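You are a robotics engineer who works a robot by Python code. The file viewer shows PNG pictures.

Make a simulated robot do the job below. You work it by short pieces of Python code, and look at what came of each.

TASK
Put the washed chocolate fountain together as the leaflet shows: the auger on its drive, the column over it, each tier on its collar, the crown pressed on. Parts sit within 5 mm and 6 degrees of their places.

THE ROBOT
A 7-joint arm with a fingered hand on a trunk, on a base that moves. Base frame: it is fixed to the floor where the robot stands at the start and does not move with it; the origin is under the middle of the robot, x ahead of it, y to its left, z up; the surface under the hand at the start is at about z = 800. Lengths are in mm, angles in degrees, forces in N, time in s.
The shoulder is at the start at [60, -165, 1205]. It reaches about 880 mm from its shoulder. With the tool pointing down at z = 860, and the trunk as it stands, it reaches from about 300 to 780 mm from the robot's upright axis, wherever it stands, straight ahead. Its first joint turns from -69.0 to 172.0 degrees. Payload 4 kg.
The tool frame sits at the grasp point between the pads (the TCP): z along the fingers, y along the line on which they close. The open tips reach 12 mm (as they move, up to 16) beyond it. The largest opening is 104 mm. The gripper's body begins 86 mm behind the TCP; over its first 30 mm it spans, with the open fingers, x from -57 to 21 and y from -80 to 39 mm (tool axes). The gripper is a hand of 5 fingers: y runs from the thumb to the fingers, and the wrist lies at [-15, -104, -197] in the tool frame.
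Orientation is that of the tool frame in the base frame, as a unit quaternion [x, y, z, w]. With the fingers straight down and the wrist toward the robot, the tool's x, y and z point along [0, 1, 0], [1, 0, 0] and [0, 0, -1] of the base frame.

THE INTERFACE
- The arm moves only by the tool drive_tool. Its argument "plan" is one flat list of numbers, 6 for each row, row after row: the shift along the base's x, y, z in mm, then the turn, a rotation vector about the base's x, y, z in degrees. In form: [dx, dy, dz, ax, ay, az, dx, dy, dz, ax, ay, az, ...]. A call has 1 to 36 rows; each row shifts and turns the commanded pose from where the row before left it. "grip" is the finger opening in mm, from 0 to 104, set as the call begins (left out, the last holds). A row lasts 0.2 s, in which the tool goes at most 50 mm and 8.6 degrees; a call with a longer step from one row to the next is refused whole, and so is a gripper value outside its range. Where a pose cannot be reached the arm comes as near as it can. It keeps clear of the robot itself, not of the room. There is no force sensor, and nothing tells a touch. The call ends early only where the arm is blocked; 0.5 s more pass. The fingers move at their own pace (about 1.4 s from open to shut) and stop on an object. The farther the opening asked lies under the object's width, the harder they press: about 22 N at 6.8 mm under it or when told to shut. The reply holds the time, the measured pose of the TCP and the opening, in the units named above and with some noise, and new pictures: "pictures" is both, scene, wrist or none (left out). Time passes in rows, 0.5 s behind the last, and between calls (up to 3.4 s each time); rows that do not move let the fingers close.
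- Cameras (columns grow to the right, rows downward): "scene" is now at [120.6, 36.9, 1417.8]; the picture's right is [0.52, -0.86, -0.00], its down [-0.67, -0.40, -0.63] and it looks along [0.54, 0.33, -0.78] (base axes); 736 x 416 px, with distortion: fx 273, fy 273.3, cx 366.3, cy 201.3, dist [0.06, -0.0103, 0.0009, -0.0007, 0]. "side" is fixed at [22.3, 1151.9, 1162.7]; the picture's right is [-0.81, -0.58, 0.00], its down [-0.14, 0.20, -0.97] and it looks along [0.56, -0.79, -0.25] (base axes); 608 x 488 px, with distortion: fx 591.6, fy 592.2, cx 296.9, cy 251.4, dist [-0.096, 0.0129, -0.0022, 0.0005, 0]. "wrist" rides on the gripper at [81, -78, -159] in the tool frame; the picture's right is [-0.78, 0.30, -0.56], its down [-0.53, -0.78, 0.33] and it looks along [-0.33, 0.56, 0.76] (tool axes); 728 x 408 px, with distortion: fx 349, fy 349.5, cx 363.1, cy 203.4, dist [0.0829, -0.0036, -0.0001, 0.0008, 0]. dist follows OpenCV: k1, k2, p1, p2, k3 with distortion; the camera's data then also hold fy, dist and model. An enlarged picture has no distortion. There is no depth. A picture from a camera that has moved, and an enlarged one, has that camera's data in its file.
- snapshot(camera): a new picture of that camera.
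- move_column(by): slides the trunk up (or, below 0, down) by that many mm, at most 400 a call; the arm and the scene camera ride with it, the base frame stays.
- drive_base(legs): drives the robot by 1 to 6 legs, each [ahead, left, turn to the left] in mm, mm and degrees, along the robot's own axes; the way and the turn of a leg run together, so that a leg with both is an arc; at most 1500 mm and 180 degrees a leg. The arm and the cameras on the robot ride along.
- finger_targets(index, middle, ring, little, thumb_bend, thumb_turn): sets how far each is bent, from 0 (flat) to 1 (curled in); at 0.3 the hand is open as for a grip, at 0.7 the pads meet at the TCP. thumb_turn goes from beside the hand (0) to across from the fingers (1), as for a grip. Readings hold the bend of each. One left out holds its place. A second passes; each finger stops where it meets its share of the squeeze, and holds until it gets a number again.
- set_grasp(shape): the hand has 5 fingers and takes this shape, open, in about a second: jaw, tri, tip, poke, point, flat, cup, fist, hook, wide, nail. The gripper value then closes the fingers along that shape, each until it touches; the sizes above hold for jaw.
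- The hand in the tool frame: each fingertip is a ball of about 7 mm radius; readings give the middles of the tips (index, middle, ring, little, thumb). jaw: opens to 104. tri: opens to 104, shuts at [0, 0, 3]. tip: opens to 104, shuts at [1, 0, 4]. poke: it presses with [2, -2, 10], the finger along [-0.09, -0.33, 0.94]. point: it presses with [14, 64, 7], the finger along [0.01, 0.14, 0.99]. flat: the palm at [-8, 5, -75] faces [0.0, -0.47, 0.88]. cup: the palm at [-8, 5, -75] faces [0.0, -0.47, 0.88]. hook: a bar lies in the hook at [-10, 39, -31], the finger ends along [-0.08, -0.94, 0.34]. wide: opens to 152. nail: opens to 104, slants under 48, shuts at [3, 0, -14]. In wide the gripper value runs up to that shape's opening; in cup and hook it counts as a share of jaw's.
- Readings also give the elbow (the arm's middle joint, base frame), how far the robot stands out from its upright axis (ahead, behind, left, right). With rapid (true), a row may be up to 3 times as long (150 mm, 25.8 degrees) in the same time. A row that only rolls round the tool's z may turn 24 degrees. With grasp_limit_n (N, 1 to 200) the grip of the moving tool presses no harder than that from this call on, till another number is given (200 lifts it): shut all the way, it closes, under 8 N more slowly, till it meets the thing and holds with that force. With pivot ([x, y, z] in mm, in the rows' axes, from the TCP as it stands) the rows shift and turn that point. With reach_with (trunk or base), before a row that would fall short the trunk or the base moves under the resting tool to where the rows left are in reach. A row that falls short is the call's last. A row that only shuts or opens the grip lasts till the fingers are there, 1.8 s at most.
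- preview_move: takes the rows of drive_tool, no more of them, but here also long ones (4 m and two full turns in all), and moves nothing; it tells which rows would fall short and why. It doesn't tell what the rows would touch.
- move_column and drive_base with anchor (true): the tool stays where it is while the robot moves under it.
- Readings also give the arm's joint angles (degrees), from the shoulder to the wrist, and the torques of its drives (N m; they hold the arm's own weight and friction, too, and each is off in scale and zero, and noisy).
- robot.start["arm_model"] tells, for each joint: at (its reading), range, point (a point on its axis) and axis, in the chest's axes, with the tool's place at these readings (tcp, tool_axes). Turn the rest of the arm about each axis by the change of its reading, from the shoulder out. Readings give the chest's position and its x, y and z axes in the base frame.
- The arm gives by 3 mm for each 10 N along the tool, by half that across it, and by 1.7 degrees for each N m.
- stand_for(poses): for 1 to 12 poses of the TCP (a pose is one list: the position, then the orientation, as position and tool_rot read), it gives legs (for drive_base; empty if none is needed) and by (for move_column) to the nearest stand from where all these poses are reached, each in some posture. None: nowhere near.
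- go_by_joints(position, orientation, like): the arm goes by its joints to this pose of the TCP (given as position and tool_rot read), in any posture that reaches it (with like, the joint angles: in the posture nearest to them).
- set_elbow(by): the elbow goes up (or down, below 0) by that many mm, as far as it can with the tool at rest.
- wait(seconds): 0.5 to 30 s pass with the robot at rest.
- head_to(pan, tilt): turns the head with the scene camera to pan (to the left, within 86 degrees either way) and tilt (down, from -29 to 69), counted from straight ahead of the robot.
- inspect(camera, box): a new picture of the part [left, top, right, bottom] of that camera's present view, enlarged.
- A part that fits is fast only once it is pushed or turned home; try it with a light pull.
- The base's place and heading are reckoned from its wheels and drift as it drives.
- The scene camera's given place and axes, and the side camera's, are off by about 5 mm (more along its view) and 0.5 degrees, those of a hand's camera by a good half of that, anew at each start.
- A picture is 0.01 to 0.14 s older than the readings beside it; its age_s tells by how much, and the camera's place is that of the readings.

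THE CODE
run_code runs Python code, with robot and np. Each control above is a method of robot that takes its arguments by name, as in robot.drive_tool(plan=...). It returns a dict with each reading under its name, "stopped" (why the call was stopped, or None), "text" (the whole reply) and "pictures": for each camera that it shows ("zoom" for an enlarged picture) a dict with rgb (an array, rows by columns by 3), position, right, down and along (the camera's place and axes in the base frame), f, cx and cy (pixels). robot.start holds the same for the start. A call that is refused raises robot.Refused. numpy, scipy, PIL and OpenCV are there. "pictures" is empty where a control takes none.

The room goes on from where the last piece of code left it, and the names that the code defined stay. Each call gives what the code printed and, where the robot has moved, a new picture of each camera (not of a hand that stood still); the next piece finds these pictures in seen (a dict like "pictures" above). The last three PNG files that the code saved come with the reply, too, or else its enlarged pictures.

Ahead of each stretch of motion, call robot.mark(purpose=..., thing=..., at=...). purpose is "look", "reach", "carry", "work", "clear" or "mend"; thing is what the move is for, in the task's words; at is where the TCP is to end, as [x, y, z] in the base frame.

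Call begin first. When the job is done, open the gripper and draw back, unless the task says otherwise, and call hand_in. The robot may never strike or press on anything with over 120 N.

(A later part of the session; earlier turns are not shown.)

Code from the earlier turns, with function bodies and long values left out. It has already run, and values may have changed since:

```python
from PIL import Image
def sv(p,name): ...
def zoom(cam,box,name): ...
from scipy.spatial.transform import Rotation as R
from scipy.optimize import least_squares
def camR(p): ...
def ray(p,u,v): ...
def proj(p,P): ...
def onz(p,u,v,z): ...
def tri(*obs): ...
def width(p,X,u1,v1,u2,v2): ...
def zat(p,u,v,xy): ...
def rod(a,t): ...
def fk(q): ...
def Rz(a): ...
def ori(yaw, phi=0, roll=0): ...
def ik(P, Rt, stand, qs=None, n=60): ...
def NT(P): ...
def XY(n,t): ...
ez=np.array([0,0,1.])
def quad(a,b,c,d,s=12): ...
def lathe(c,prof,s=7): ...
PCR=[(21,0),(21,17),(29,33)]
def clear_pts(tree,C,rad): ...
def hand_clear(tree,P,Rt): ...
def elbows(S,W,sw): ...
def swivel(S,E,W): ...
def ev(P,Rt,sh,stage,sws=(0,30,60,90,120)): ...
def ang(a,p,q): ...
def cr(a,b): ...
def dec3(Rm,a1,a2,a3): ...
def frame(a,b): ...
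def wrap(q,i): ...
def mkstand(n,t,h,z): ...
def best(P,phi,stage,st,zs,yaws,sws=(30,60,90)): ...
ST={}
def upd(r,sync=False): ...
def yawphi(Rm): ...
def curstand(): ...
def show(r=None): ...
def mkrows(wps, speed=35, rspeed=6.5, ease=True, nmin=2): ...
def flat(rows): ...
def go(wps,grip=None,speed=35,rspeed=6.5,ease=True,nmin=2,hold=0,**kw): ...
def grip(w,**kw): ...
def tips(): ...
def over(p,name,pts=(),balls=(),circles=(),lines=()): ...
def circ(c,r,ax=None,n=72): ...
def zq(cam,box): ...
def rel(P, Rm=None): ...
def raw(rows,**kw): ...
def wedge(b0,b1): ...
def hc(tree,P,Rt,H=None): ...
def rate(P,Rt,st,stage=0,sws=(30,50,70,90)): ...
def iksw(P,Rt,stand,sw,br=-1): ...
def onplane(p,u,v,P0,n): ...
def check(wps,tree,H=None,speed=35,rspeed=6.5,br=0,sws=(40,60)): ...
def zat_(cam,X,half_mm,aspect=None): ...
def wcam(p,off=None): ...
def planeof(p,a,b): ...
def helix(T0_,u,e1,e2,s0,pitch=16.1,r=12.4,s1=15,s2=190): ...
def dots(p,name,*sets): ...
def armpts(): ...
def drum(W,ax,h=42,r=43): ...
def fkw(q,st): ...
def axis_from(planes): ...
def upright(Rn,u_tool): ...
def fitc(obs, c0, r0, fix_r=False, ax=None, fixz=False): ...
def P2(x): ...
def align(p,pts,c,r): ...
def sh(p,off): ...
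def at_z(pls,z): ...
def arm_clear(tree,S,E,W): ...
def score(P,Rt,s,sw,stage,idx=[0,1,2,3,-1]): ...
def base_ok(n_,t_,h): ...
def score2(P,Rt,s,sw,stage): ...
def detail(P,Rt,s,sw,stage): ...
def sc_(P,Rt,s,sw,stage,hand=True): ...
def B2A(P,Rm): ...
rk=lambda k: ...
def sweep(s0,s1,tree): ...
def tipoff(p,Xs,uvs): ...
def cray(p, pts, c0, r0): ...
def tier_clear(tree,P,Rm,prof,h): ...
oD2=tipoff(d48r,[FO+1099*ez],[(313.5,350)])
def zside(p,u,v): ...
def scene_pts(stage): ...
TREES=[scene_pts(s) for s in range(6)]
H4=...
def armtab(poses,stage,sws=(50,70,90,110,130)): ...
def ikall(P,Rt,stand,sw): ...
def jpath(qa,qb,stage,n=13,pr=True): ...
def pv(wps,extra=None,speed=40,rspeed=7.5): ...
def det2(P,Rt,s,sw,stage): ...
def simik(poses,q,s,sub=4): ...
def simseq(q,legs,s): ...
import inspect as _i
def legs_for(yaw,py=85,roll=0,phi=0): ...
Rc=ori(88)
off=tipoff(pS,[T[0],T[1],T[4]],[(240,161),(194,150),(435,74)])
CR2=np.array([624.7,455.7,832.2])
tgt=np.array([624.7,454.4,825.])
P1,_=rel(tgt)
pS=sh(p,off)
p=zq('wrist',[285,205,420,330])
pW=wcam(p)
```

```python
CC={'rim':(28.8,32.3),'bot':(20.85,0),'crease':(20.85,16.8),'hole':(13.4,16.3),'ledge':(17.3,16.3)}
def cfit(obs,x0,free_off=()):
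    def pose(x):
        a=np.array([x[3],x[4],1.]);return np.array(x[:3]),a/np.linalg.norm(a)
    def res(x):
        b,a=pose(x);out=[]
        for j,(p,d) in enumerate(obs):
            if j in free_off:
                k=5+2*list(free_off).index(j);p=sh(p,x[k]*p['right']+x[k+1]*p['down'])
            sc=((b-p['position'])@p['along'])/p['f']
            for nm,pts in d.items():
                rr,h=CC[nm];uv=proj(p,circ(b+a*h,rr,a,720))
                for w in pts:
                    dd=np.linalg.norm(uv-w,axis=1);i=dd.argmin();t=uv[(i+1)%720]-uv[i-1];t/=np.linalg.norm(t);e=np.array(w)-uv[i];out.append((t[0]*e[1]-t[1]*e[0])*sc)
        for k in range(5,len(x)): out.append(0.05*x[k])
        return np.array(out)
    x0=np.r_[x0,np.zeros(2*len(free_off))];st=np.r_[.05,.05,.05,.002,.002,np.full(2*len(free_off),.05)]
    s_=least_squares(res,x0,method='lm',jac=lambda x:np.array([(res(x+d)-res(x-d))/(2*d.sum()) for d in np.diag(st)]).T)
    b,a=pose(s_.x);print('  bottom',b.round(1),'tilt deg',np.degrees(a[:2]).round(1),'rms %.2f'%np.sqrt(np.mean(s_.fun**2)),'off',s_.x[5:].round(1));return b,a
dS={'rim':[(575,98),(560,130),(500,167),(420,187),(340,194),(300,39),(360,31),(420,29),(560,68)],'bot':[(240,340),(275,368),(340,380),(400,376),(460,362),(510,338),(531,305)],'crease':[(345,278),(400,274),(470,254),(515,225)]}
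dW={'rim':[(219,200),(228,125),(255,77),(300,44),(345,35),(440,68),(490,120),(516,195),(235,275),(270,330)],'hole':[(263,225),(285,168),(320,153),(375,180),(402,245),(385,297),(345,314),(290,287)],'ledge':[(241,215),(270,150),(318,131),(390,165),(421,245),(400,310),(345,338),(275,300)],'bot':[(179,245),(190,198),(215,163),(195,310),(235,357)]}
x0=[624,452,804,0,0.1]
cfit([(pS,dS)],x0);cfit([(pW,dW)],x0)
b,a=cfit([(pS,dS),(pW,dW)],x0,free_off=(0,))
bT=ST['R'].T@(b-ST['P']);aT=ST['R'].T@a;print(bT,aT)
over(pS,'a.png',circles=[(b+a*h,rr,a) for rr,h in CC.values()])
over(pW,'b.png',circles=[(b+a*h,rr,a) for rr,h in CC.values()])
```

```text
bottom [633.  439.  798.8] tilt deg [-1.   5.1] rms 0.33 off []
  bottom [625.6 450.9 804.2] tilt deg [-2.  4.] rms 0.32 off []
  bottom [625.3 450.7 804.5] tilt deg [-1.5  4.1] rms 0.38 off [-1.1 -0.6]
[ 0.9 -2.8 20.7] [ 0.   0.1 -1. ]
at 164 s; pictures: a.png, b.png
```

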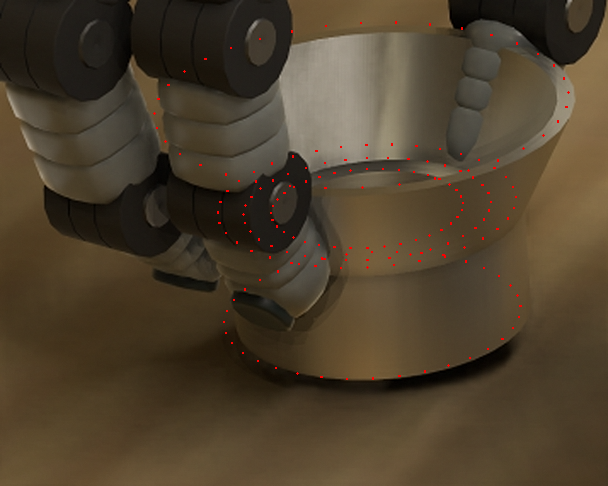

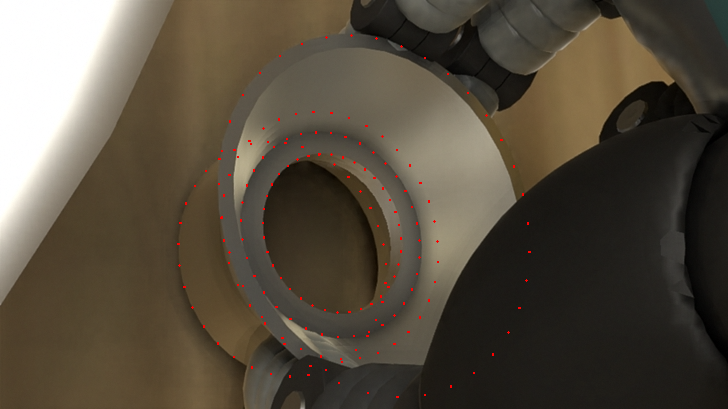

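```python
def level(Rm,aT):
    a=Rm@aT;v=np.cross(a,ez);return R.from_rotvec(v/np.linalg.norm(v)*np.arcsin(np.linalg.norm(v))).as_matrix()@Rm
dR=ST['cR']@ST['R'].T
Rp=level(ori(85),aT);print(Rp@aT)
Bt=np.array([434.8,420.3,1109.]);Pt=Bt-Rp@bT;print(Pt)
Pc=Pt+[0.4,0,1.8]
c0=ST['cP'].copy()
wps=[(c0+[0,0,60],Rc),(np.array([620,455,1050.]),Rc),(np.array([540,440,1155.]),Rp),(Pc+[12,2,22],Rp),(Pc,dR@Rp)]
print(pv(wps,[[0,0,-25,0,0,0]]))
rows,poses=mkrows(wps,32,6.5)
for P,Rm in poses: print(P.round(),int(hc(TREES[5],P,Rm,H4).min()),int(TREES[5].query(lathe(P+Rm@bT,PCR,12))[0].min()))
```

```text
[-0. -0.  1.]
[ 436.5  421.5 1129.8]
(15, 'every row is in reach')
[626. 453. 837.] 28 66
[626. 453. 857.] 38 53
[626. 453. 887.] 43 38
[626. 453. 917.] 55 42
[625. 454. 947.] 64 47
[624. 454. 977.] 78 65
[ 623.  455. 1008.] 93 89
[ 621.  455. 1038.] 112 108
[ 617.  455. 1067.] 128 115
[ 605.  452. 1095.] 127 112
[ 589.  449. 1120.] 127 111
[ 568.  445. 1142.] 112 99
[ 542.  440. 1155.] 94 77
[ 512.  435. 1155.] 72 52
[ 483.  429. 1155.] 55 35
[ 453.  424. 1154.] 48 33
[ 440.  422. 1141.] 38 20
[ 437.  421. 1132.] 32 11
at 164 s; pictures: scene, wrist, side
```

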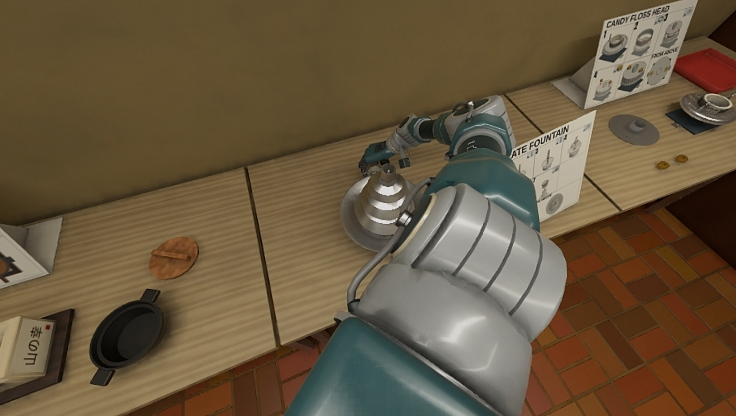

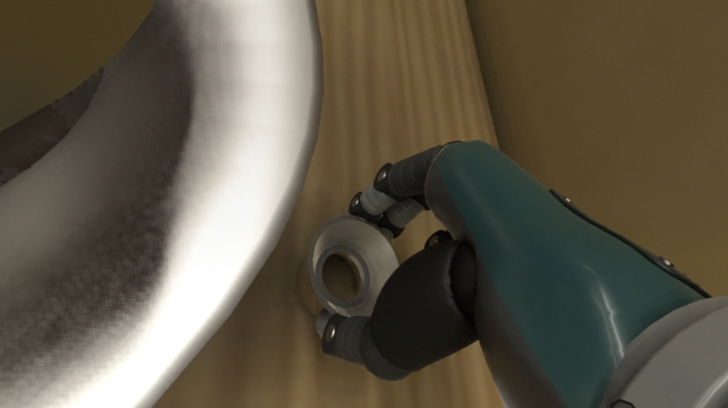

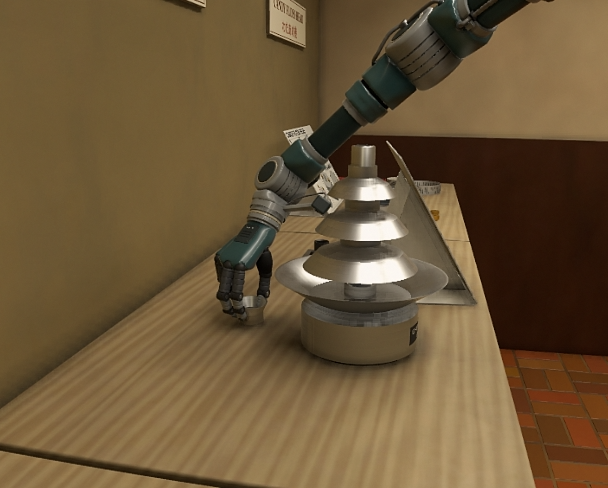

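```python
s=curstand();q=np.array(ST['r']['joint angles'])
rows,poses=mkrows(wps+[(Pc-[0,0,30],dR@Rp)],32,6.5);o=simik(poses,q,s,3)
for (P,Rm),x in zip(poses,o): print(P.round(),x[0].round(),int(x[1]),'arm',int(arm_clear(TREES[5],*fkw(x[0],s)[2][[1,3,5]])))
```

```text
[626. 453. 837.] [  15.   69.  -57.   46.  157.  -42. -102.] 121 arm 81
[626. 453. 857.] [  14.   73.  -57.   51.  158.  -40. -101.] 123 arm 92
[626. 453. 887.] [ 13.  78. -57.  58. 159. -39. -98.] 125 arm 111
[626. 453. 917.] [ 13.  83. -57.  64. 159. -38. -96.] 126 arm 131
[625. 454. 947.] [ 13.  87. -57.  68. 160. -37. -94.] 127 arm 149
[624. 454. 977.] [ 13.  92. -57.  73. 160. -37. -92.] 128 arm 162
[ 623.  455. 1008.] [ 13.  96. -57.  76. 161. -37. -90.] 129 arm 174
[ 621.  455. 1038.] [ 14. 100. -56.  79. 161. -38. -88.] 130 arm 189
[ 616.  455. 1068.] [ 15. 104. -56.  83. 163. -39. -86.] 131 arm 204
[ 605.  452. 1095.] [ 17. 109. -58.  87. 166. -39. -86.] 132 arm 216
[ 589.  449. 1121.] [ 20. 114. -61.  92. 169. -38. -87.] 133 arm 226
[ 568.  445. 1142.] [ 23. 119. -64.  98. 172. -37. -87.] 134 arm 234
[ 542.  440. 1155.] [ 26. 123. -67. 104. 174. -35. -88.] 135 arm 234
[ 512.  435. 1155.] [ 29. 126. -71. 110. 174. -32. -90.] 136 arm 227
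[ 483.  429. 1155.] [ 31. 130. -74. 117. 175. -30. -91.] 136 arm 221
[ 453.  424. 1154.] [ 34. 133. -77. 122. 175. -27. -93.] 137 arm 218
[ 437.  421. 1132.] [ 36. 131. -82. 125. 174. -23. -96.] 137 arm 198
[ 437.  421. 1112.] [ 37. 128. -85. 124. 174. -21. -98.] 137 arm 180
[ 437.  421. 1102.] [ 38. 127. -86. 124. 174. -20. -99.] 137 arm 171
at 164 s; pictures: none, as the robot has not moved
```

```python
robot.mark(purpose="carry",thing="crown onto the column",at=[436,421,1107])
r=go(wps,speed=32,hold=1)
print(r['fingertips'])
b=ST['P']+ST['R']@bT;a=ST['R']@aT;print(b,a)
p=zat_('side',[434.8,420.3,1112],36);pS=sh(p,oD2);sv(pS,'a.png')
p=zq('wrist',[285,205,420,330]);pW=wcam(p);sv(pW,'b.png')
p=zat_('scene',[434.8,420.3,1112],45);pH=p;sv(pH,'c.png')
```

```text
t 169.2 stop None P [ 437.1  422.9 1132. ] cmd [ 436.9  421.5 1131.6] ypr [85.1  1.7 -4.1] grip 32.7
  q [ 56.  130.  -89.7 125.4 140.1 -27.8 -65.5] sw 122 elbow [275.1, 96.1, 1499.6] stand [ -52.2  399.2   61.2 1385.1] tq [-0.28, 5.96, 6.32, -0.73, 0.1, 0.68, -0.03]
[[8.6, 22.9, 4.4], [-8.2, 20.2, 3.8], [-25.6, -3.9, -65.7], [-36.6, -5.4, -69.6], [-0.6, -25.7, 1.8]]
[ 435.5  421.7 1111.2] [-0.  0.  1.]
at 169 s; pictures: scene, wrist, side, a.png, b.png, c.png
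```

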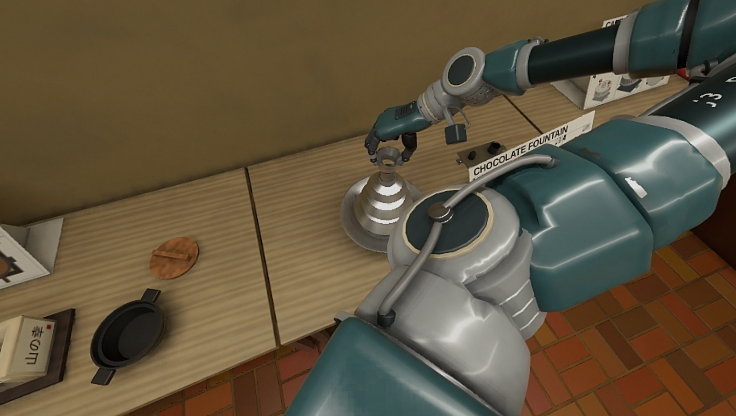

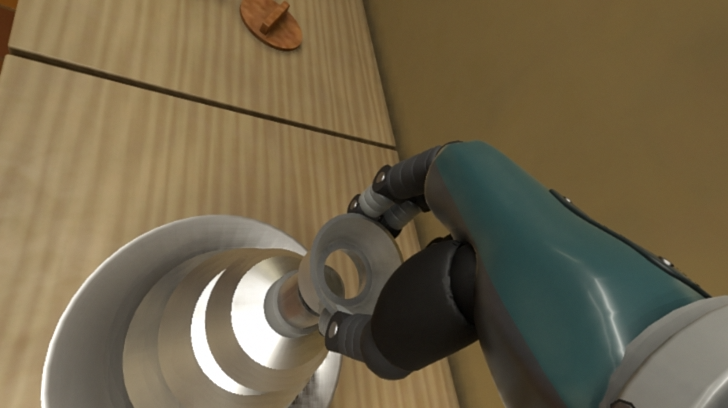

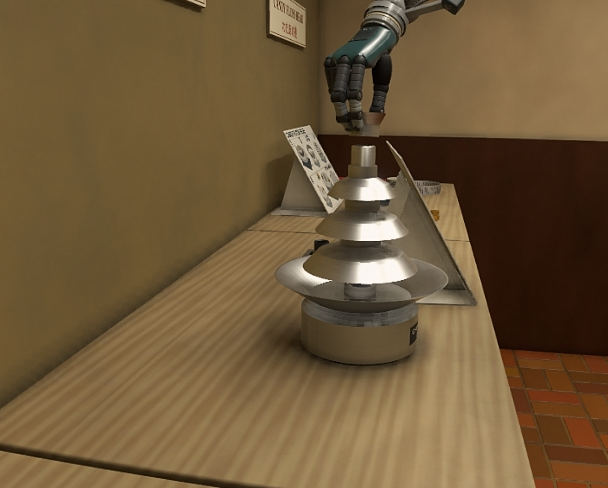

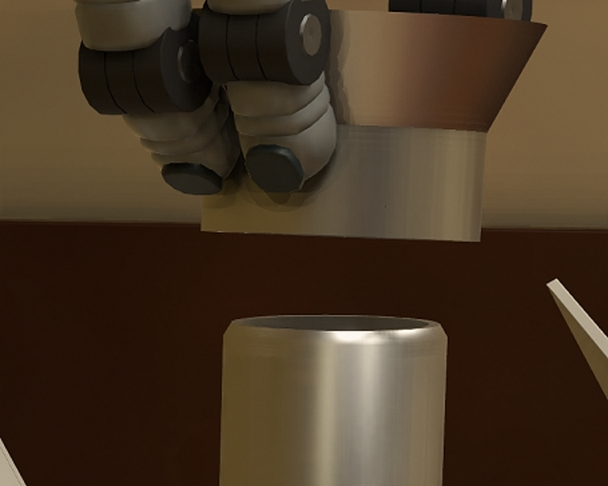

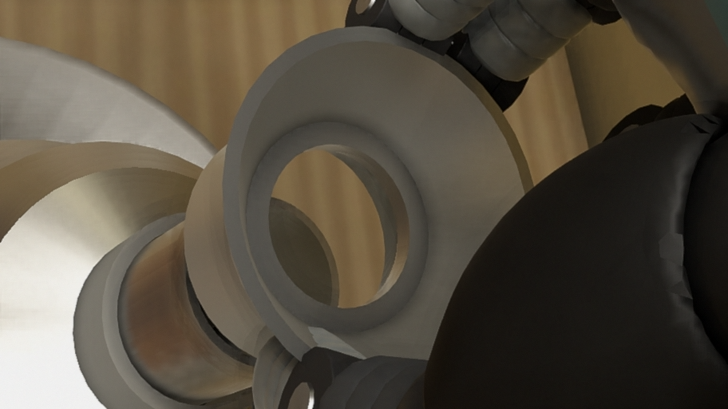

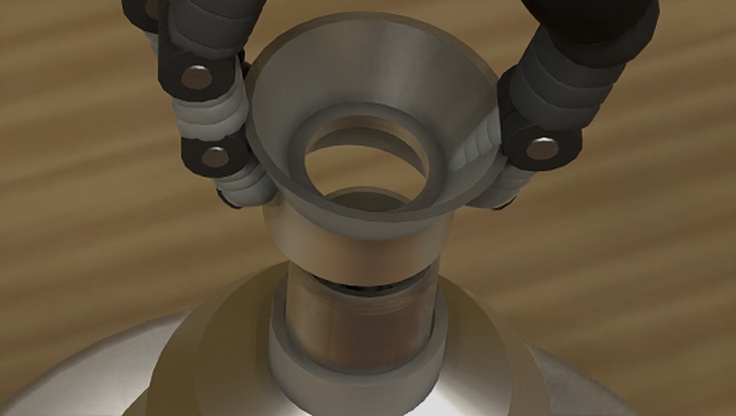

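```python
def pin(p,feats,verbose=True):
    # shift camera so that known level circles (c,r,pts) fit
    def res(x):
        q=sh(p,x[0]*p['right']+x[1]*p['down']);out=[]
        for c,rr,pts in feats:
            sc=((np.array(c)-q['position'])@q['along'])/q['f'];uv=proj(q,circ(c,rr,None,720))
            for w in pts:
                dd=np.linalg.norm(uv-w,axis=1);i=dd.argmin();t=uv[(i+1)%720]-uv[i-1];t/=np.linalg.norm(t);e=np.array(w)-uv[i];out.append((t[0]*e[1]-t[1]*e[0])*sc)
        return np.array(out)
    s_=least_squares(res,[.01,.01],method='lm',jac=lambda x:np.array([(res(x+d)-res(x-d))/0.1 for d in np.eye(2)*.05]).T)
    print('  pin',s_.x.round(1),'rms %.2f'%np.sqrt(np.mean(s_.fun**2)));return sh(p,s_.x[0]*p['right']+s_.x[1]*p['down'])
CT=np.array([434.8,420.3,1099.7]);NK=np.array([434.8,420.3,1071.])
# side: pin by the column-top centre
pS1=sh(pS,tipoff(pS,[CT],[(336,323)]))
pH1=pin(pH,[(NK,20.85,[(270,315),(276,340),(310,366),(358,378),(410,366),(440,340),(449,310)])])
pW1=pin(pW,[(NK,20.85,[(103,310),(110,272),(130,240),(165,216),(108,350),(125,385)])])
dS={'rim':[(547,24)],'bot':[(201,230),(480,241)],'crease':[(488,132)]}
dH={'rim':[(246,90),(262,52),(310,20),(370,11),(440,27),(490,68),(498,170),(450,210),(385,222),(310,207),(262,168)],'hole':[(305,160),(325,126),(368,114),(412,131),(430,170),(410,203),(370,211),(325,198)],'bot':[(266,225),(290,261),(350,286),(400,283),(440,255)]}
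dW={'rim':[(223,190),(230,130),(255,80),(300,40),(350,27),(440,55),(495,108),(530,185),(240,280),(280,338)],'hole':[(269,215),(290,162),(330,145),(385,172),(411,235),(395,285),(350,308),(295,280)],'ledge':[(245,210),(275,143),(328,122),(398,155),(429,235),(408,300),(350,332),(280,293)],'bot':[(184,240),(192,192),(220,150),(200,303),(240,349)]}
x0=[435,421,1113,0,0]
cfit([(pW,dW)],x0);cfit([(pW1,dW)],x0);cfit([(pH1,dH)],x0)
b,a=cfit([(pS1,dS),(pH1,dH),(pW1,dW)],x0)
for p,n in ((pS1,'a.png'),(pW1,'b.png'),(pH1,'c.png')):
    over(p,n,circles=[(b+a*h,rr,a) for rr,h in (CC['rim'],CC['bot'],CC['hole'])]+[(CT,16),(NK,20.85)])
```

```text
pin [0.3 3.4] rms 0.32
  pin [-2.9 -1.3] rms 0.16
  bottom [ 435.   422.9 1114.1] tilt deg [-0.4 -2.8] rms 0.28 off []
  bottom [ 432.   423.4 1113. ] tilt deg [-0.4 -2.8] rms 0.28 off []
  bottom [ 432.7  422.3 1107.9] tilt deg [-0.6 -2.8] rms 0.29 off []
  bottom [ 431.6  423.4 1111.7] tilt deg [-0.7 -2.8] rms 1.18 off []
at 169 s; pictures: a.png, b.png, c.png
```

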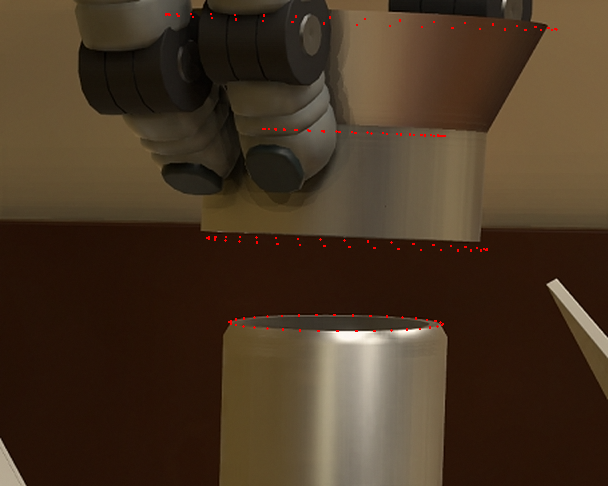

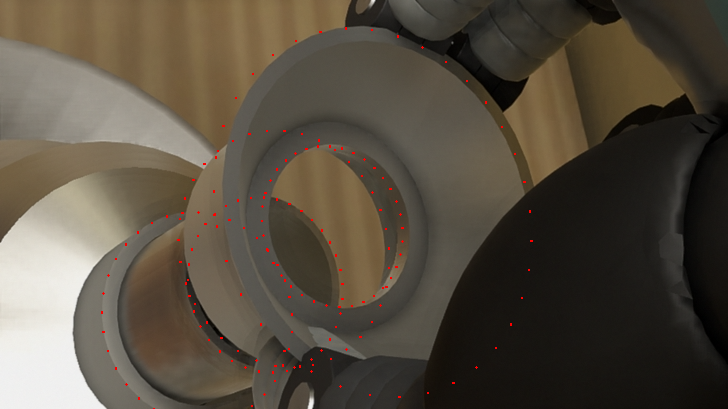

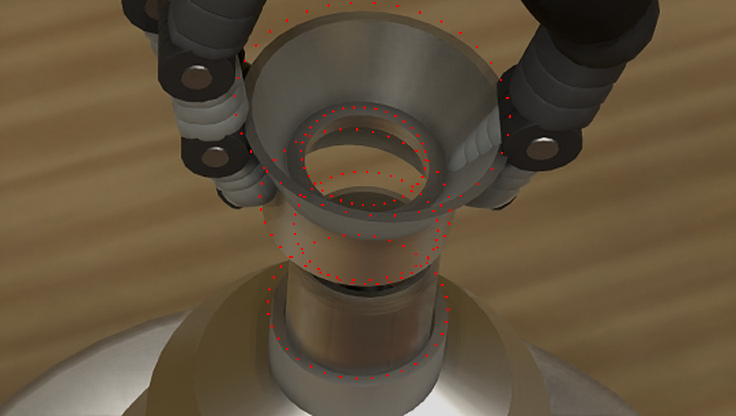

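```python
pH2=pin(pH,[(CT,15.9,[(330,195),(365,187),(405,197),(330,289),(365,297),(400,293)])])
pW2=pin(pW,[(CT,15.9,[(275,198),(310,222),(332,260),(338,300),(187,285),(205,330),(240,360)])])
cfit([(pW2,dW)],x0);cfit([(pH2,dH)],x0)
b,a=cfit([(pS1,dS),(pH2,dH),(pW2,dW)],x0)
for p,n in ((pW2,'b.png'),(pH2,'c.png')):
    over(p,n,circles=[(b+a*h,rr,a) for rr,h in (CC['rim'],CC['bot'],CC['hole'])]+[(CT,15.9),(NK,20.85)])
print(pH['position'],pH['right'],pH['along'],pS['right'],pS['along'])
```

```text
pin [-0.1  0.1] rms 0.21
  pin [-2.3 -0.6] rms 0.38
  bottom [ 432.9  422.9 1113.1] tilt deg [-0.4 -2.8] rms 0.28 off []
  bottom [ 435.5  422.8 1109.6] tilt deg [-0.6 -2.8] rms 0.29 off []
  bottom [ 433.1  423.1 1112.6] tilt deg [-0.5 -2.9] rms 0.31 off []
[  43.8  447.2 1587.8] [ 0.1 -1.  -0. ] [ 0.5  0.  -0.8] [-0.8 -0.6  0. ] [ 0.6 -0.8 -0.2]
at 169 s; pictures: b.png, c.png
```

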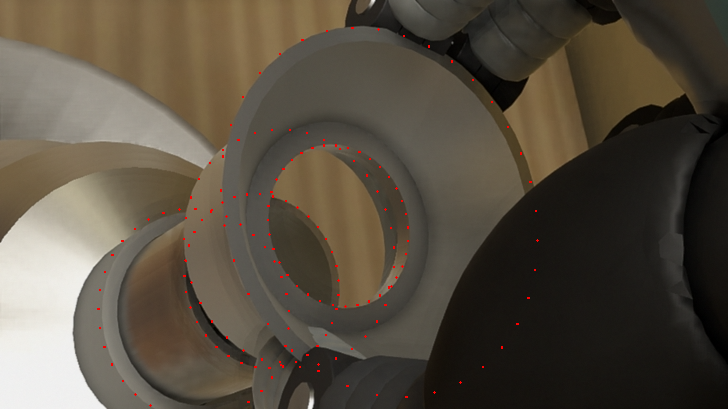

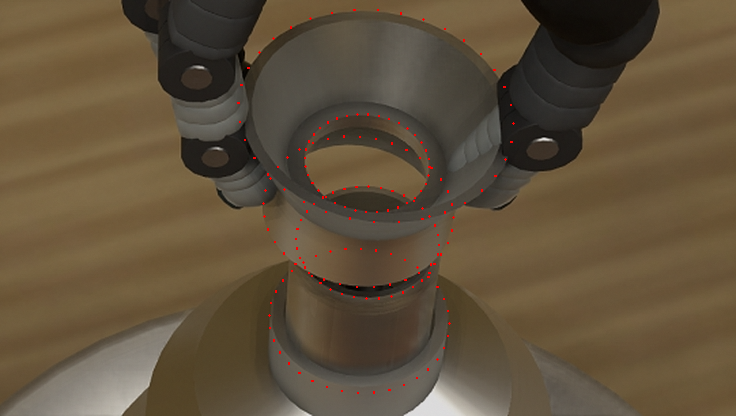

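```python
p=zat_('side',[434.8,420.3,1075],50);q_=sh(p,pS1['position']-pS['position']+oD2)
over(q_,'a.png',circles=[(CT,15.9),(NK,20.85)])
p=zat_('scene',[434.8,420.3,1085],40);over(sh(p,pH2['position']-pH['position']),'b.png',circles=[(CT,15.9),(NK,20.85)])
```

```text
at 169 s; pictures: a.png, b.png
```

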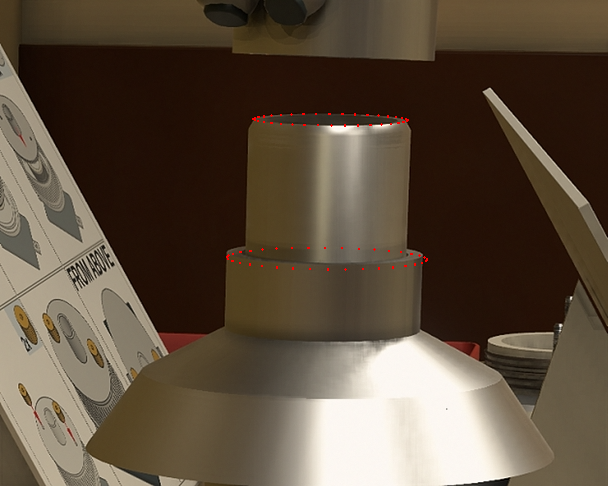

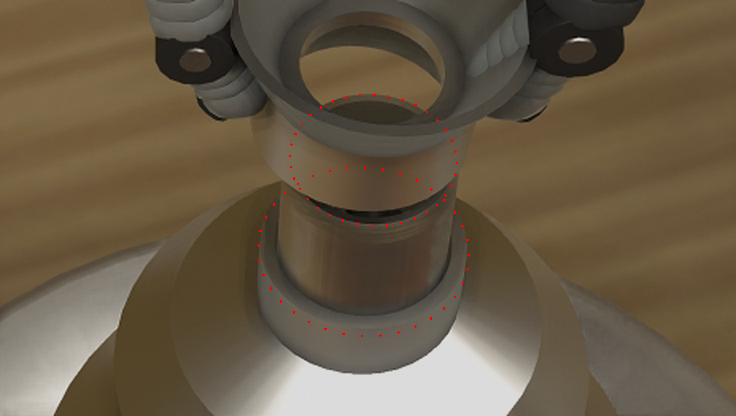

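```python
bT=ST['R'].T@(b-ST['P']);aT=ST['R'].T@a;print(bT,aT)
Rm=level(ST['R'],aT);dRm=Rm@ST['R'].T
Pt=np.array([434.8,420.3,1102.0])-Rm@bT
Pc,_=rel(Pt);Rcm=dRm@ST['cR']
print(Pt,pv([(Pc,Rcm)],[[0,0,-25,0,0,0]]))
r=go([(Pc,Rcm)],speed=5,rspeed=1.5,hold=1)
print(r['fingertips'])
b=ST['P']+ST['R']@bT;a=ST['R']@aT;print(b,a)
p=zat_('side',[434.8,420.3,1108],36);pS=sh(p,oD2);sv(pS,'a.png')
p=zq('wrist',[285,205,420,330]);pW=wcam(p);sv(pW,'b.png')
p=zat_('scene',[434.8,420.3,1105],38);pH=p;sv(pH,'c.png')
```

```text
[ 3.4 -1.5 19.4] [ 0.  0. -1.]
[ 439.   421.1 1121.3] (2, 'every row is in reach')
t 170.6 stop None P [ 438.6  419.4 1119. ] cmd [ 438.8  419.6 1120.9] ypr [84.9  1.7 -1.2] grip 32.6
  q [ 52.2 128.3 -88.1 124.8 137.8 -26.4 -63. ] sw 125 elbow [287.9, 104.9, 1502.0] stand [ -52.2  399.3   61.2 1385.1] tq [-0.95, 7.14, 6.86, -0.79, 0.03, 0.62, -0.04]
[[8.6, 22.9, 4.4], [-8.2, 20.2, 3.8], [-25.6, -3.9, -65.7], [-36.6, -5.4, -69.6], [0.7, -26.0, 2.2]]
[ 434.5  418.7 1099.6] [-0. -0.  1.]
at 171 s; pictures: scene, wrist, side, a.png, b.png, c.png
```

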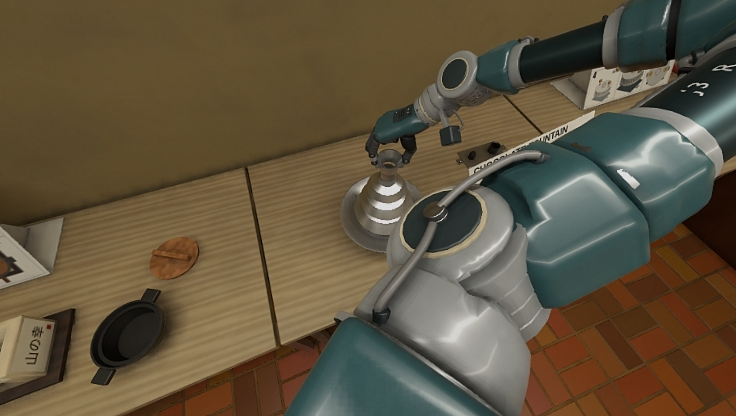

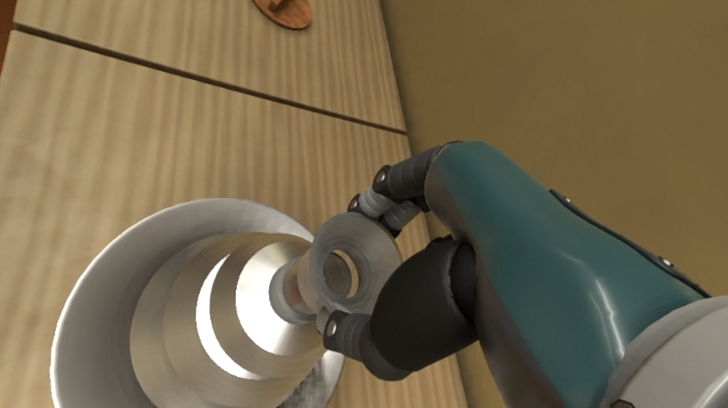

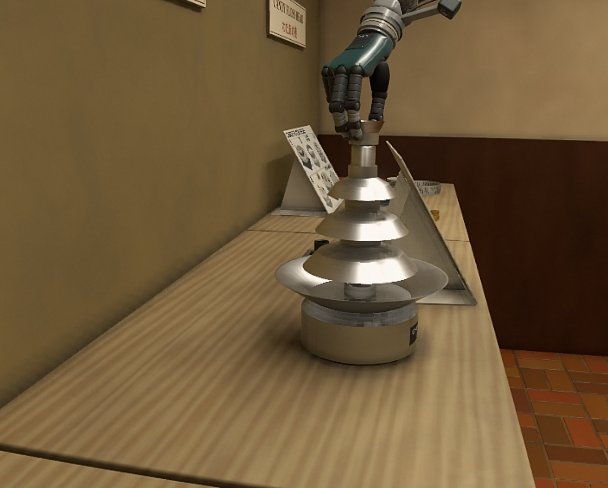

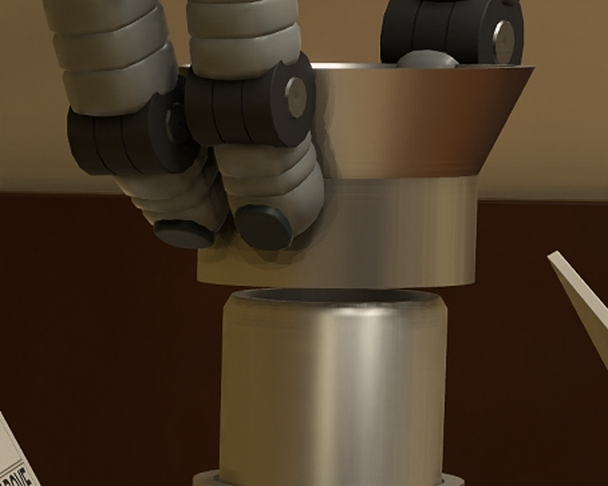

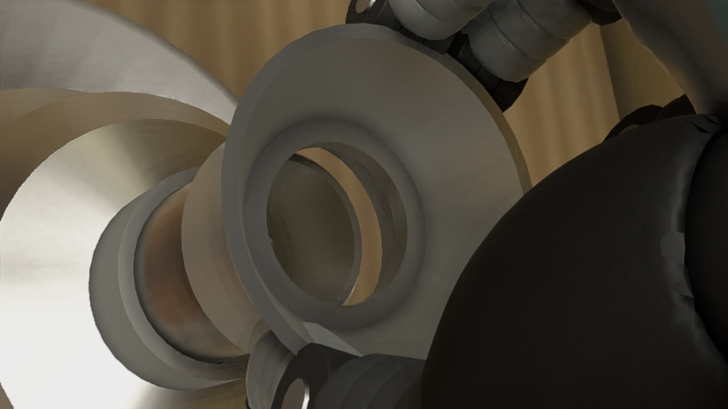

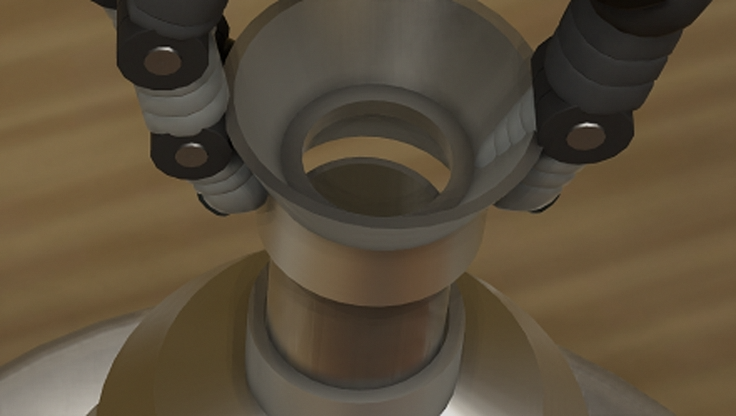

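```python
CC['botin']=(17.3,0)
pS1=sh(pS,tipoff(pS,[CT],[(336,299)]))
pH2=pin(pH,[(CT,15.9,[(308,177),(335,162),(372,157),(410,165),(440,183)]),(NK+[0,0,.7],16.8,[(275,352),(305,377),(355,389),(410,379),(440,350)])])
pW2=pin(pW,[(CT,15.9,[(293,155),(325,172),(350,207),(362,248),(355,288)]),(NK+[0,0,.7],16.8,[(135,265),(145,225),(175,193),(145,312),(175,347),(215,364)])])
dS={'rim':[(535,68)],'bot':[(197,279),(476,284)],'crease':[(478,176)]}
dH={'rim':[(224,100),(240,35),(530,50),(530,150),(490,200),(380,229),(300,208),(245,165)],'hole':[(302,158),(325,116),(378,100),(430,120),(453,165),(430,203),(378,217),(325,200)],'bot':[(262,235),(290,278),(365,306),(430,293),(470,260)]}
dW={'rim':[(220,190),(227,130),(252,80),(298,38),(348,24),(440,54),(493,106),(527,185),(237,278),(277,336)],'hole':[(266,212),(287,159),(327,142),(382,169),(408,232),(392,282),(347,305),(292,277)],'ledge':[(242,207),(272,140),(325,119),(395,152),(426,232),(405,297),(347,329),(277,290)],'bot':[(181,237),(189,189),(217,147),(197,300),(237,346)]}
x0=[435,420,1102.4,0,0]
cfit([(pW2,dW)],x0);cfit([(pH2,dH)],x0)
b,a=cfit([(pS1,dS),(pH2,dH),(pW2,dW)],x0)
for p,n in ((pW2,'b.png'),(pH2,'c.png')):
    over(p,n,circles=[(b+a*h,rr,a) for rr,h in (CC['rim'],CC['bot'],CC['hole'],CC['botin'])]+[(CT,15.9),(NK+[0,0,.7],16.8)])
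```

```text
pin [-0.2  0.2] rms 0.43
  pin [ 0.4 -1.7] rms 0.35
  bottom [ 435.3  420.4 1101.8] tilt deg [ 0.3 -0.4] rms 0.29 off []
  bottom [ 443.5  419.3 1091.9] tilt deg [-0.   0.4] rms 0.36 off []
  bottom [ 435.3  420.2 1102. ] tilt deg [ 0.1 -0.2] rms 0.42 off []
at 171 s; pictures: b.png, c.png
```

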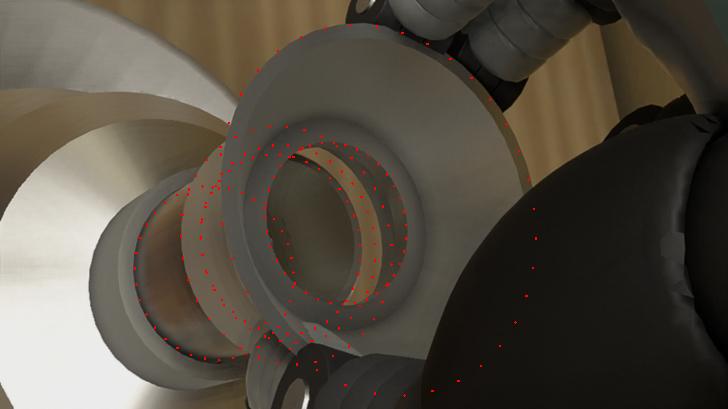

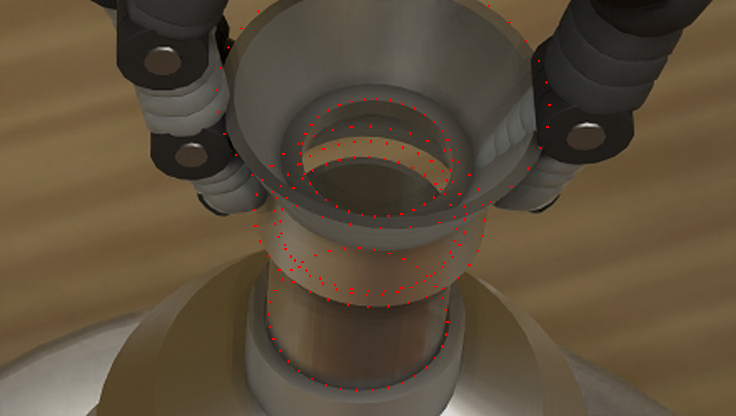

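```python
bT=ST['R'].T@(b-ST['P']);aT=ST['R'].T@a
z0c=ST['cP'][2];z0m=ST['P'][2]
robot.mark(purpose="work",thing="press the crown on",at=[438,419,1102])
r=go([(ST['cP']+[-0.3,0.1,-17],ST['cR'])],speed=4,hold=1)
print(r['fingertips'],'moved',ST['P'][2]-z0m,'cmd',ST['cP'][2]-z0c)
oS=pS1['position']-pS['position']+oD2
def sidepic(n='a.png'):
    p=zat_('side',[434.8,420.3,1098],36);q_=sh(p,oS)
    over(q_,n,circles=[(CT,15.9),(NK,20.85)],pts=[np.array([434.8,420.3,z])+24*q_['right'] for z in (1080,1085,1090,1095,1100)]);return q_
pS=sidepic()
p=zq('wrist',[285,205,420,330]);pW=wcam(p);sv(pW,'b.png')
p=zat_('scene',[434.8,420.3,1100],38);pH=p;sv(pH,'c.png')
```

```text
t 172.5 stop None P [ 438.2  419.7 1103.9] cmd [ 438.5  419.7 1103.9] ypr [85.   1.5 -1.1] grip 32.4
  q [ 52.7 126.5 -90.7 124.  137.  -24.5 -63.8] sw 125 elbow [296.2, 110.4, 1498.3] stand [ -53.2  401.1   61.2 1385.3] tq [-1.16, 7.31, 4.27, -1.08, -0.24, 0.33, -0.2]
[[9.7, 23.4, 4.1], [-8.2, 20.2, 3.8], [-25.6, -3.9, -65.7], [-36.6, -5.4, -69.6], [1.2, -24.9, 1.4]] moved -15.099999999999909 cmd -17.0
at 173 s; pictures: scene, wrist, side, a.png, b.png, c.png
```

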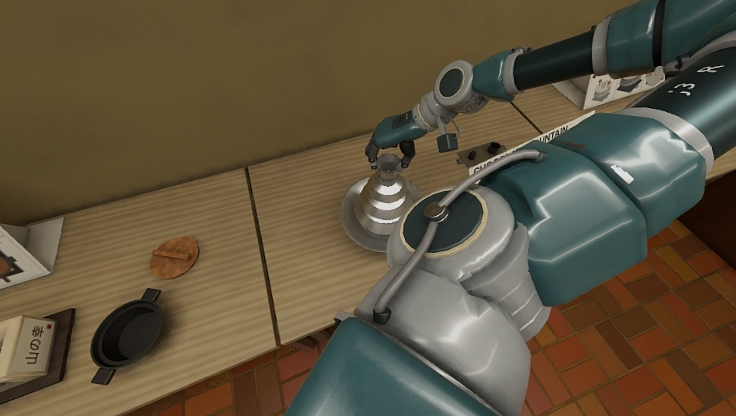

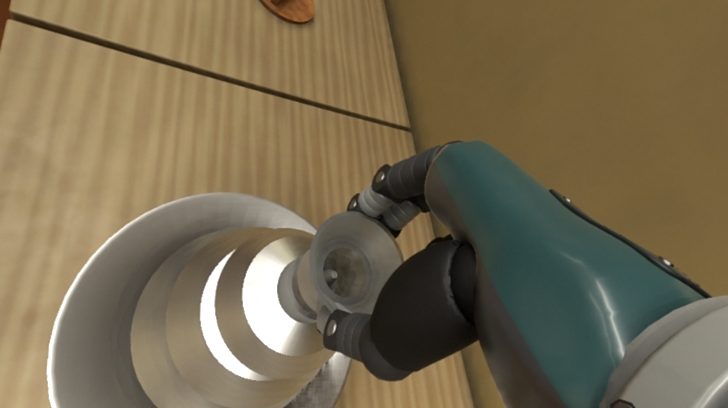

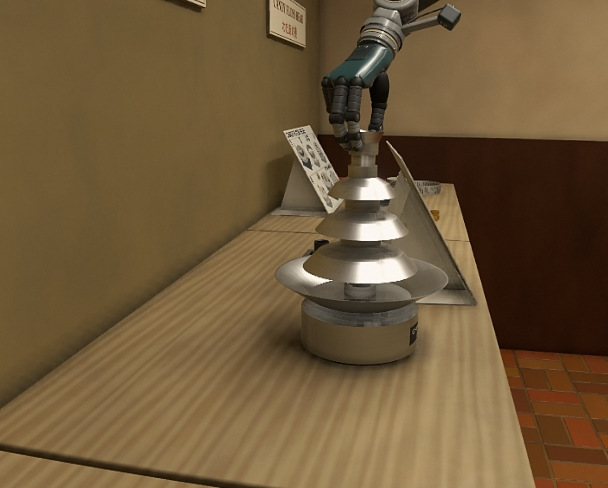

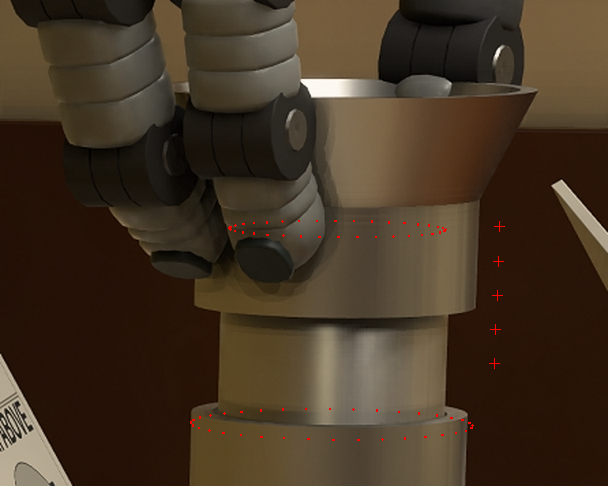

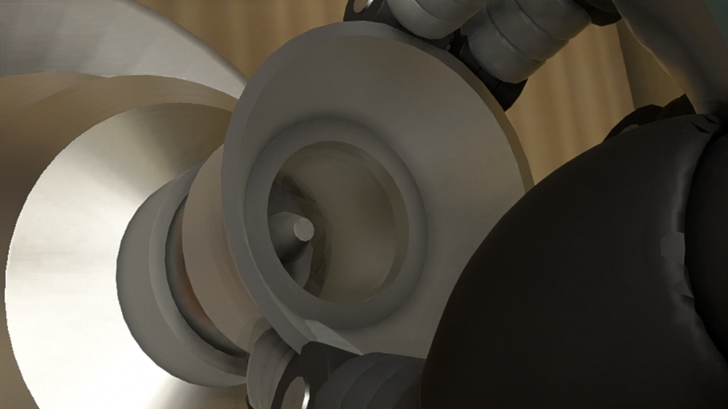

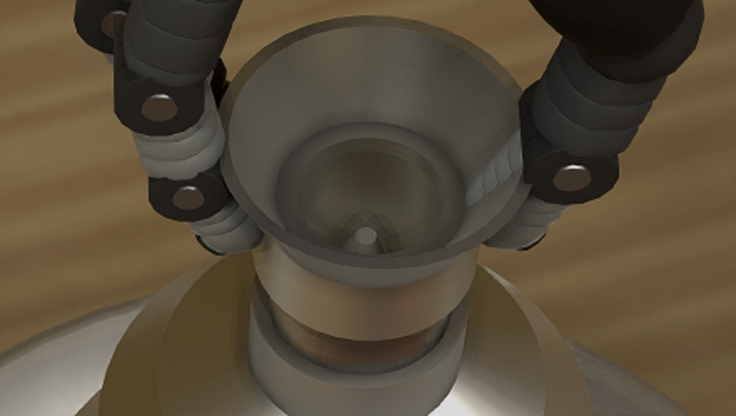

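```python
r=go([(ST['cP']+[0,0,-7],ST['cR'])],speed=3.5,hold=2)
print(r['fingertips'],'moved',ST['P'][2]-z0m,'cmd',ST['cP'][2]-z0c)
pS=sidepic()
p=zq('wrist',[285,205,420,330]);pW=wcam(p);sv(pW,'b.png')
p=zat_('scene',[434.8,420.3,1100],38);pH=p;sv(pH,'c.png')
```

```text
t 174.0 stop None P [ 439.3  420.9 1101.4] cmd [ 438.5  419.7 1096.9] ypr [85.   1.6 -1.5] grip 32.9
  q [ 53.4 126.  -91.5 123.6 137.1 -24.3 -64.3] sw 125 elbow [297.4, 107.1, 1493.9] stand [ -54.8  400.2   61.2 1383.5] tq [-3.51, 4.66, 1.3, -1.73, -0.95, 0.04, -0.48]
[[9.8, 23.0, 3.0], [-9.2, 20.3, 3.2], [-25.6, -3.9, -65.7], [-36.6, -5.4, -69.6], [1.2, -24.9, 1.4]] moved -17.59999999999991 cmd -24.0
at 174 s; pictures: scene, wrist, side, a.png, b.png, c.png
```

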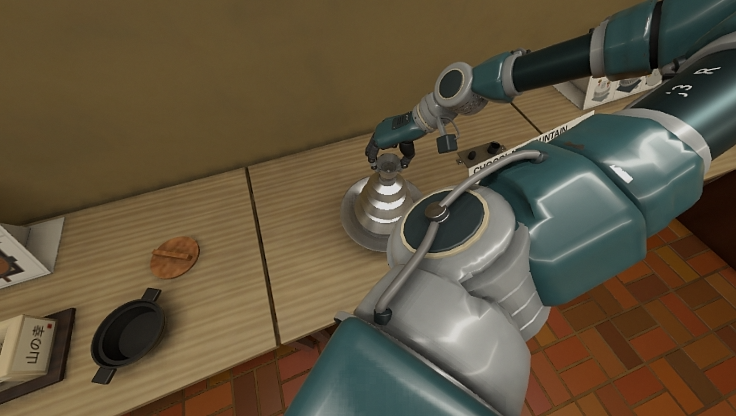

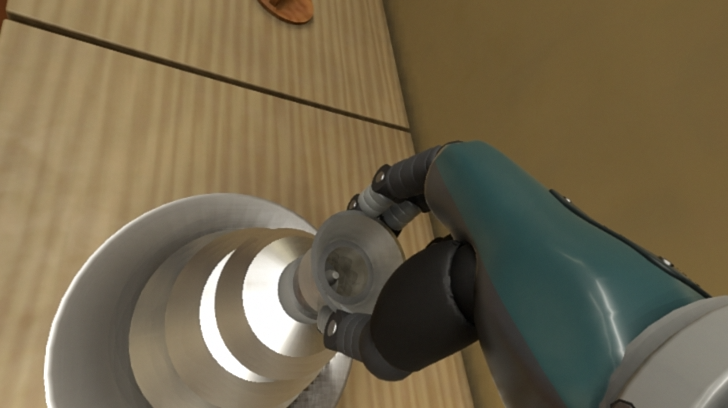

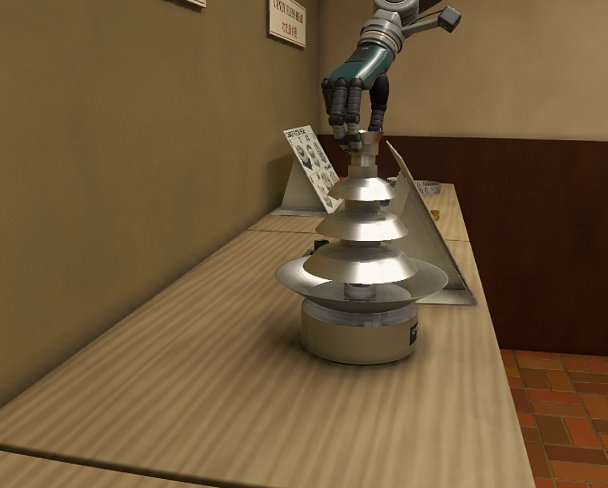

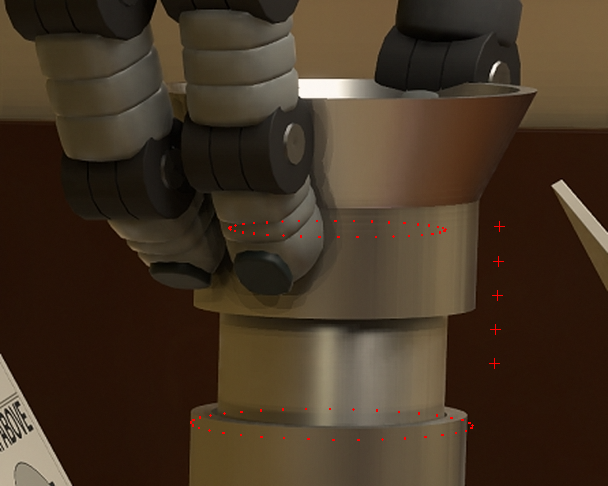

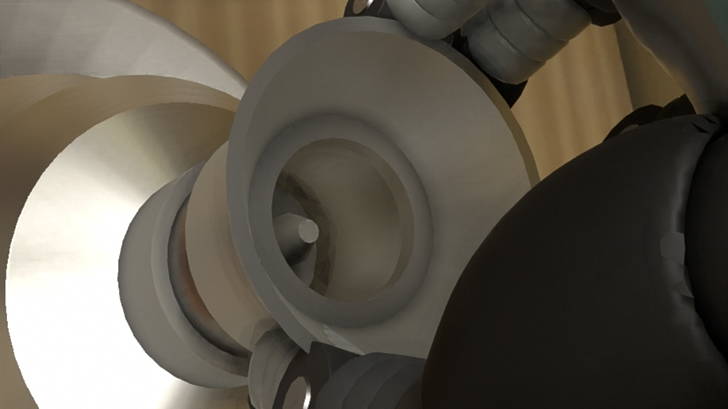

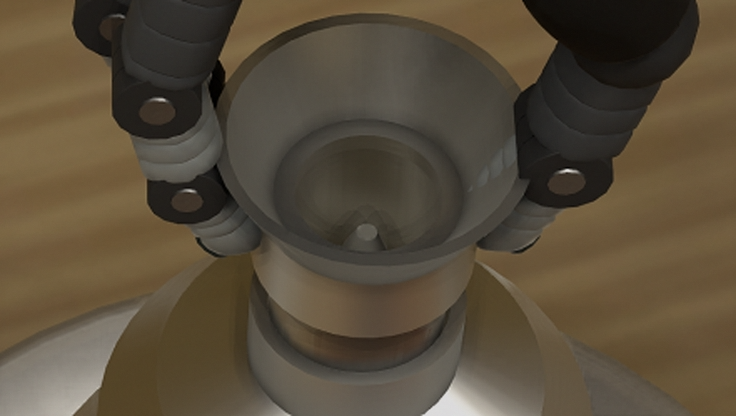

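```python
robot.mark(purpose="work",thing="light pull on the crown",at=[438,420,1105])
p0=zat_('side',[434.8,420.3,1020],110);pSa=pS
r=go([(np.array([438.5,419.7,1107.0]),ST['cR'])],speed=4,hold=1)
print(r['fingertips'],'moved',ST['P'][2]-z0m,'cmd',ST['cP'][2]-z0c)
pS=sidepic()
p1=zat_('side',[434.8,420.3,1020],110)
Image.fromarray(np.hstack([p0['rgb'][:,150:470],p1['rgb'][:,150:470]])).save('b.png')
```

```text
t 175.3 stop None P [ 438.7  419.4 1104.4] cmd [ 438.5  419.7 1107. ] ypr [85.   1.7 -1.4] grip 32.3
  q [ 53.  126.6 -90.9 124.3 136.8 -24.4 -63.7] sw 125 elbow [297.0, 105.9, 1497.5] stand [ -50.9  400.6   61.2 1382.8] tq [-0.65, 8.39, 6.72, -0.17, 0.12, 0.65, -0.06]
[[10.1, 23.1, 3.6], [-9.2, 20.3, 3.2], [-25.6, -3.9, -65.7], [-36.6, -5.4, -69.6], [0.4, -25.4, 2.5]] moved -14.599999999999909 cmd -13.927316617583529
at 175 s; pictures: scene, wrist, side, a.png, b.png
```

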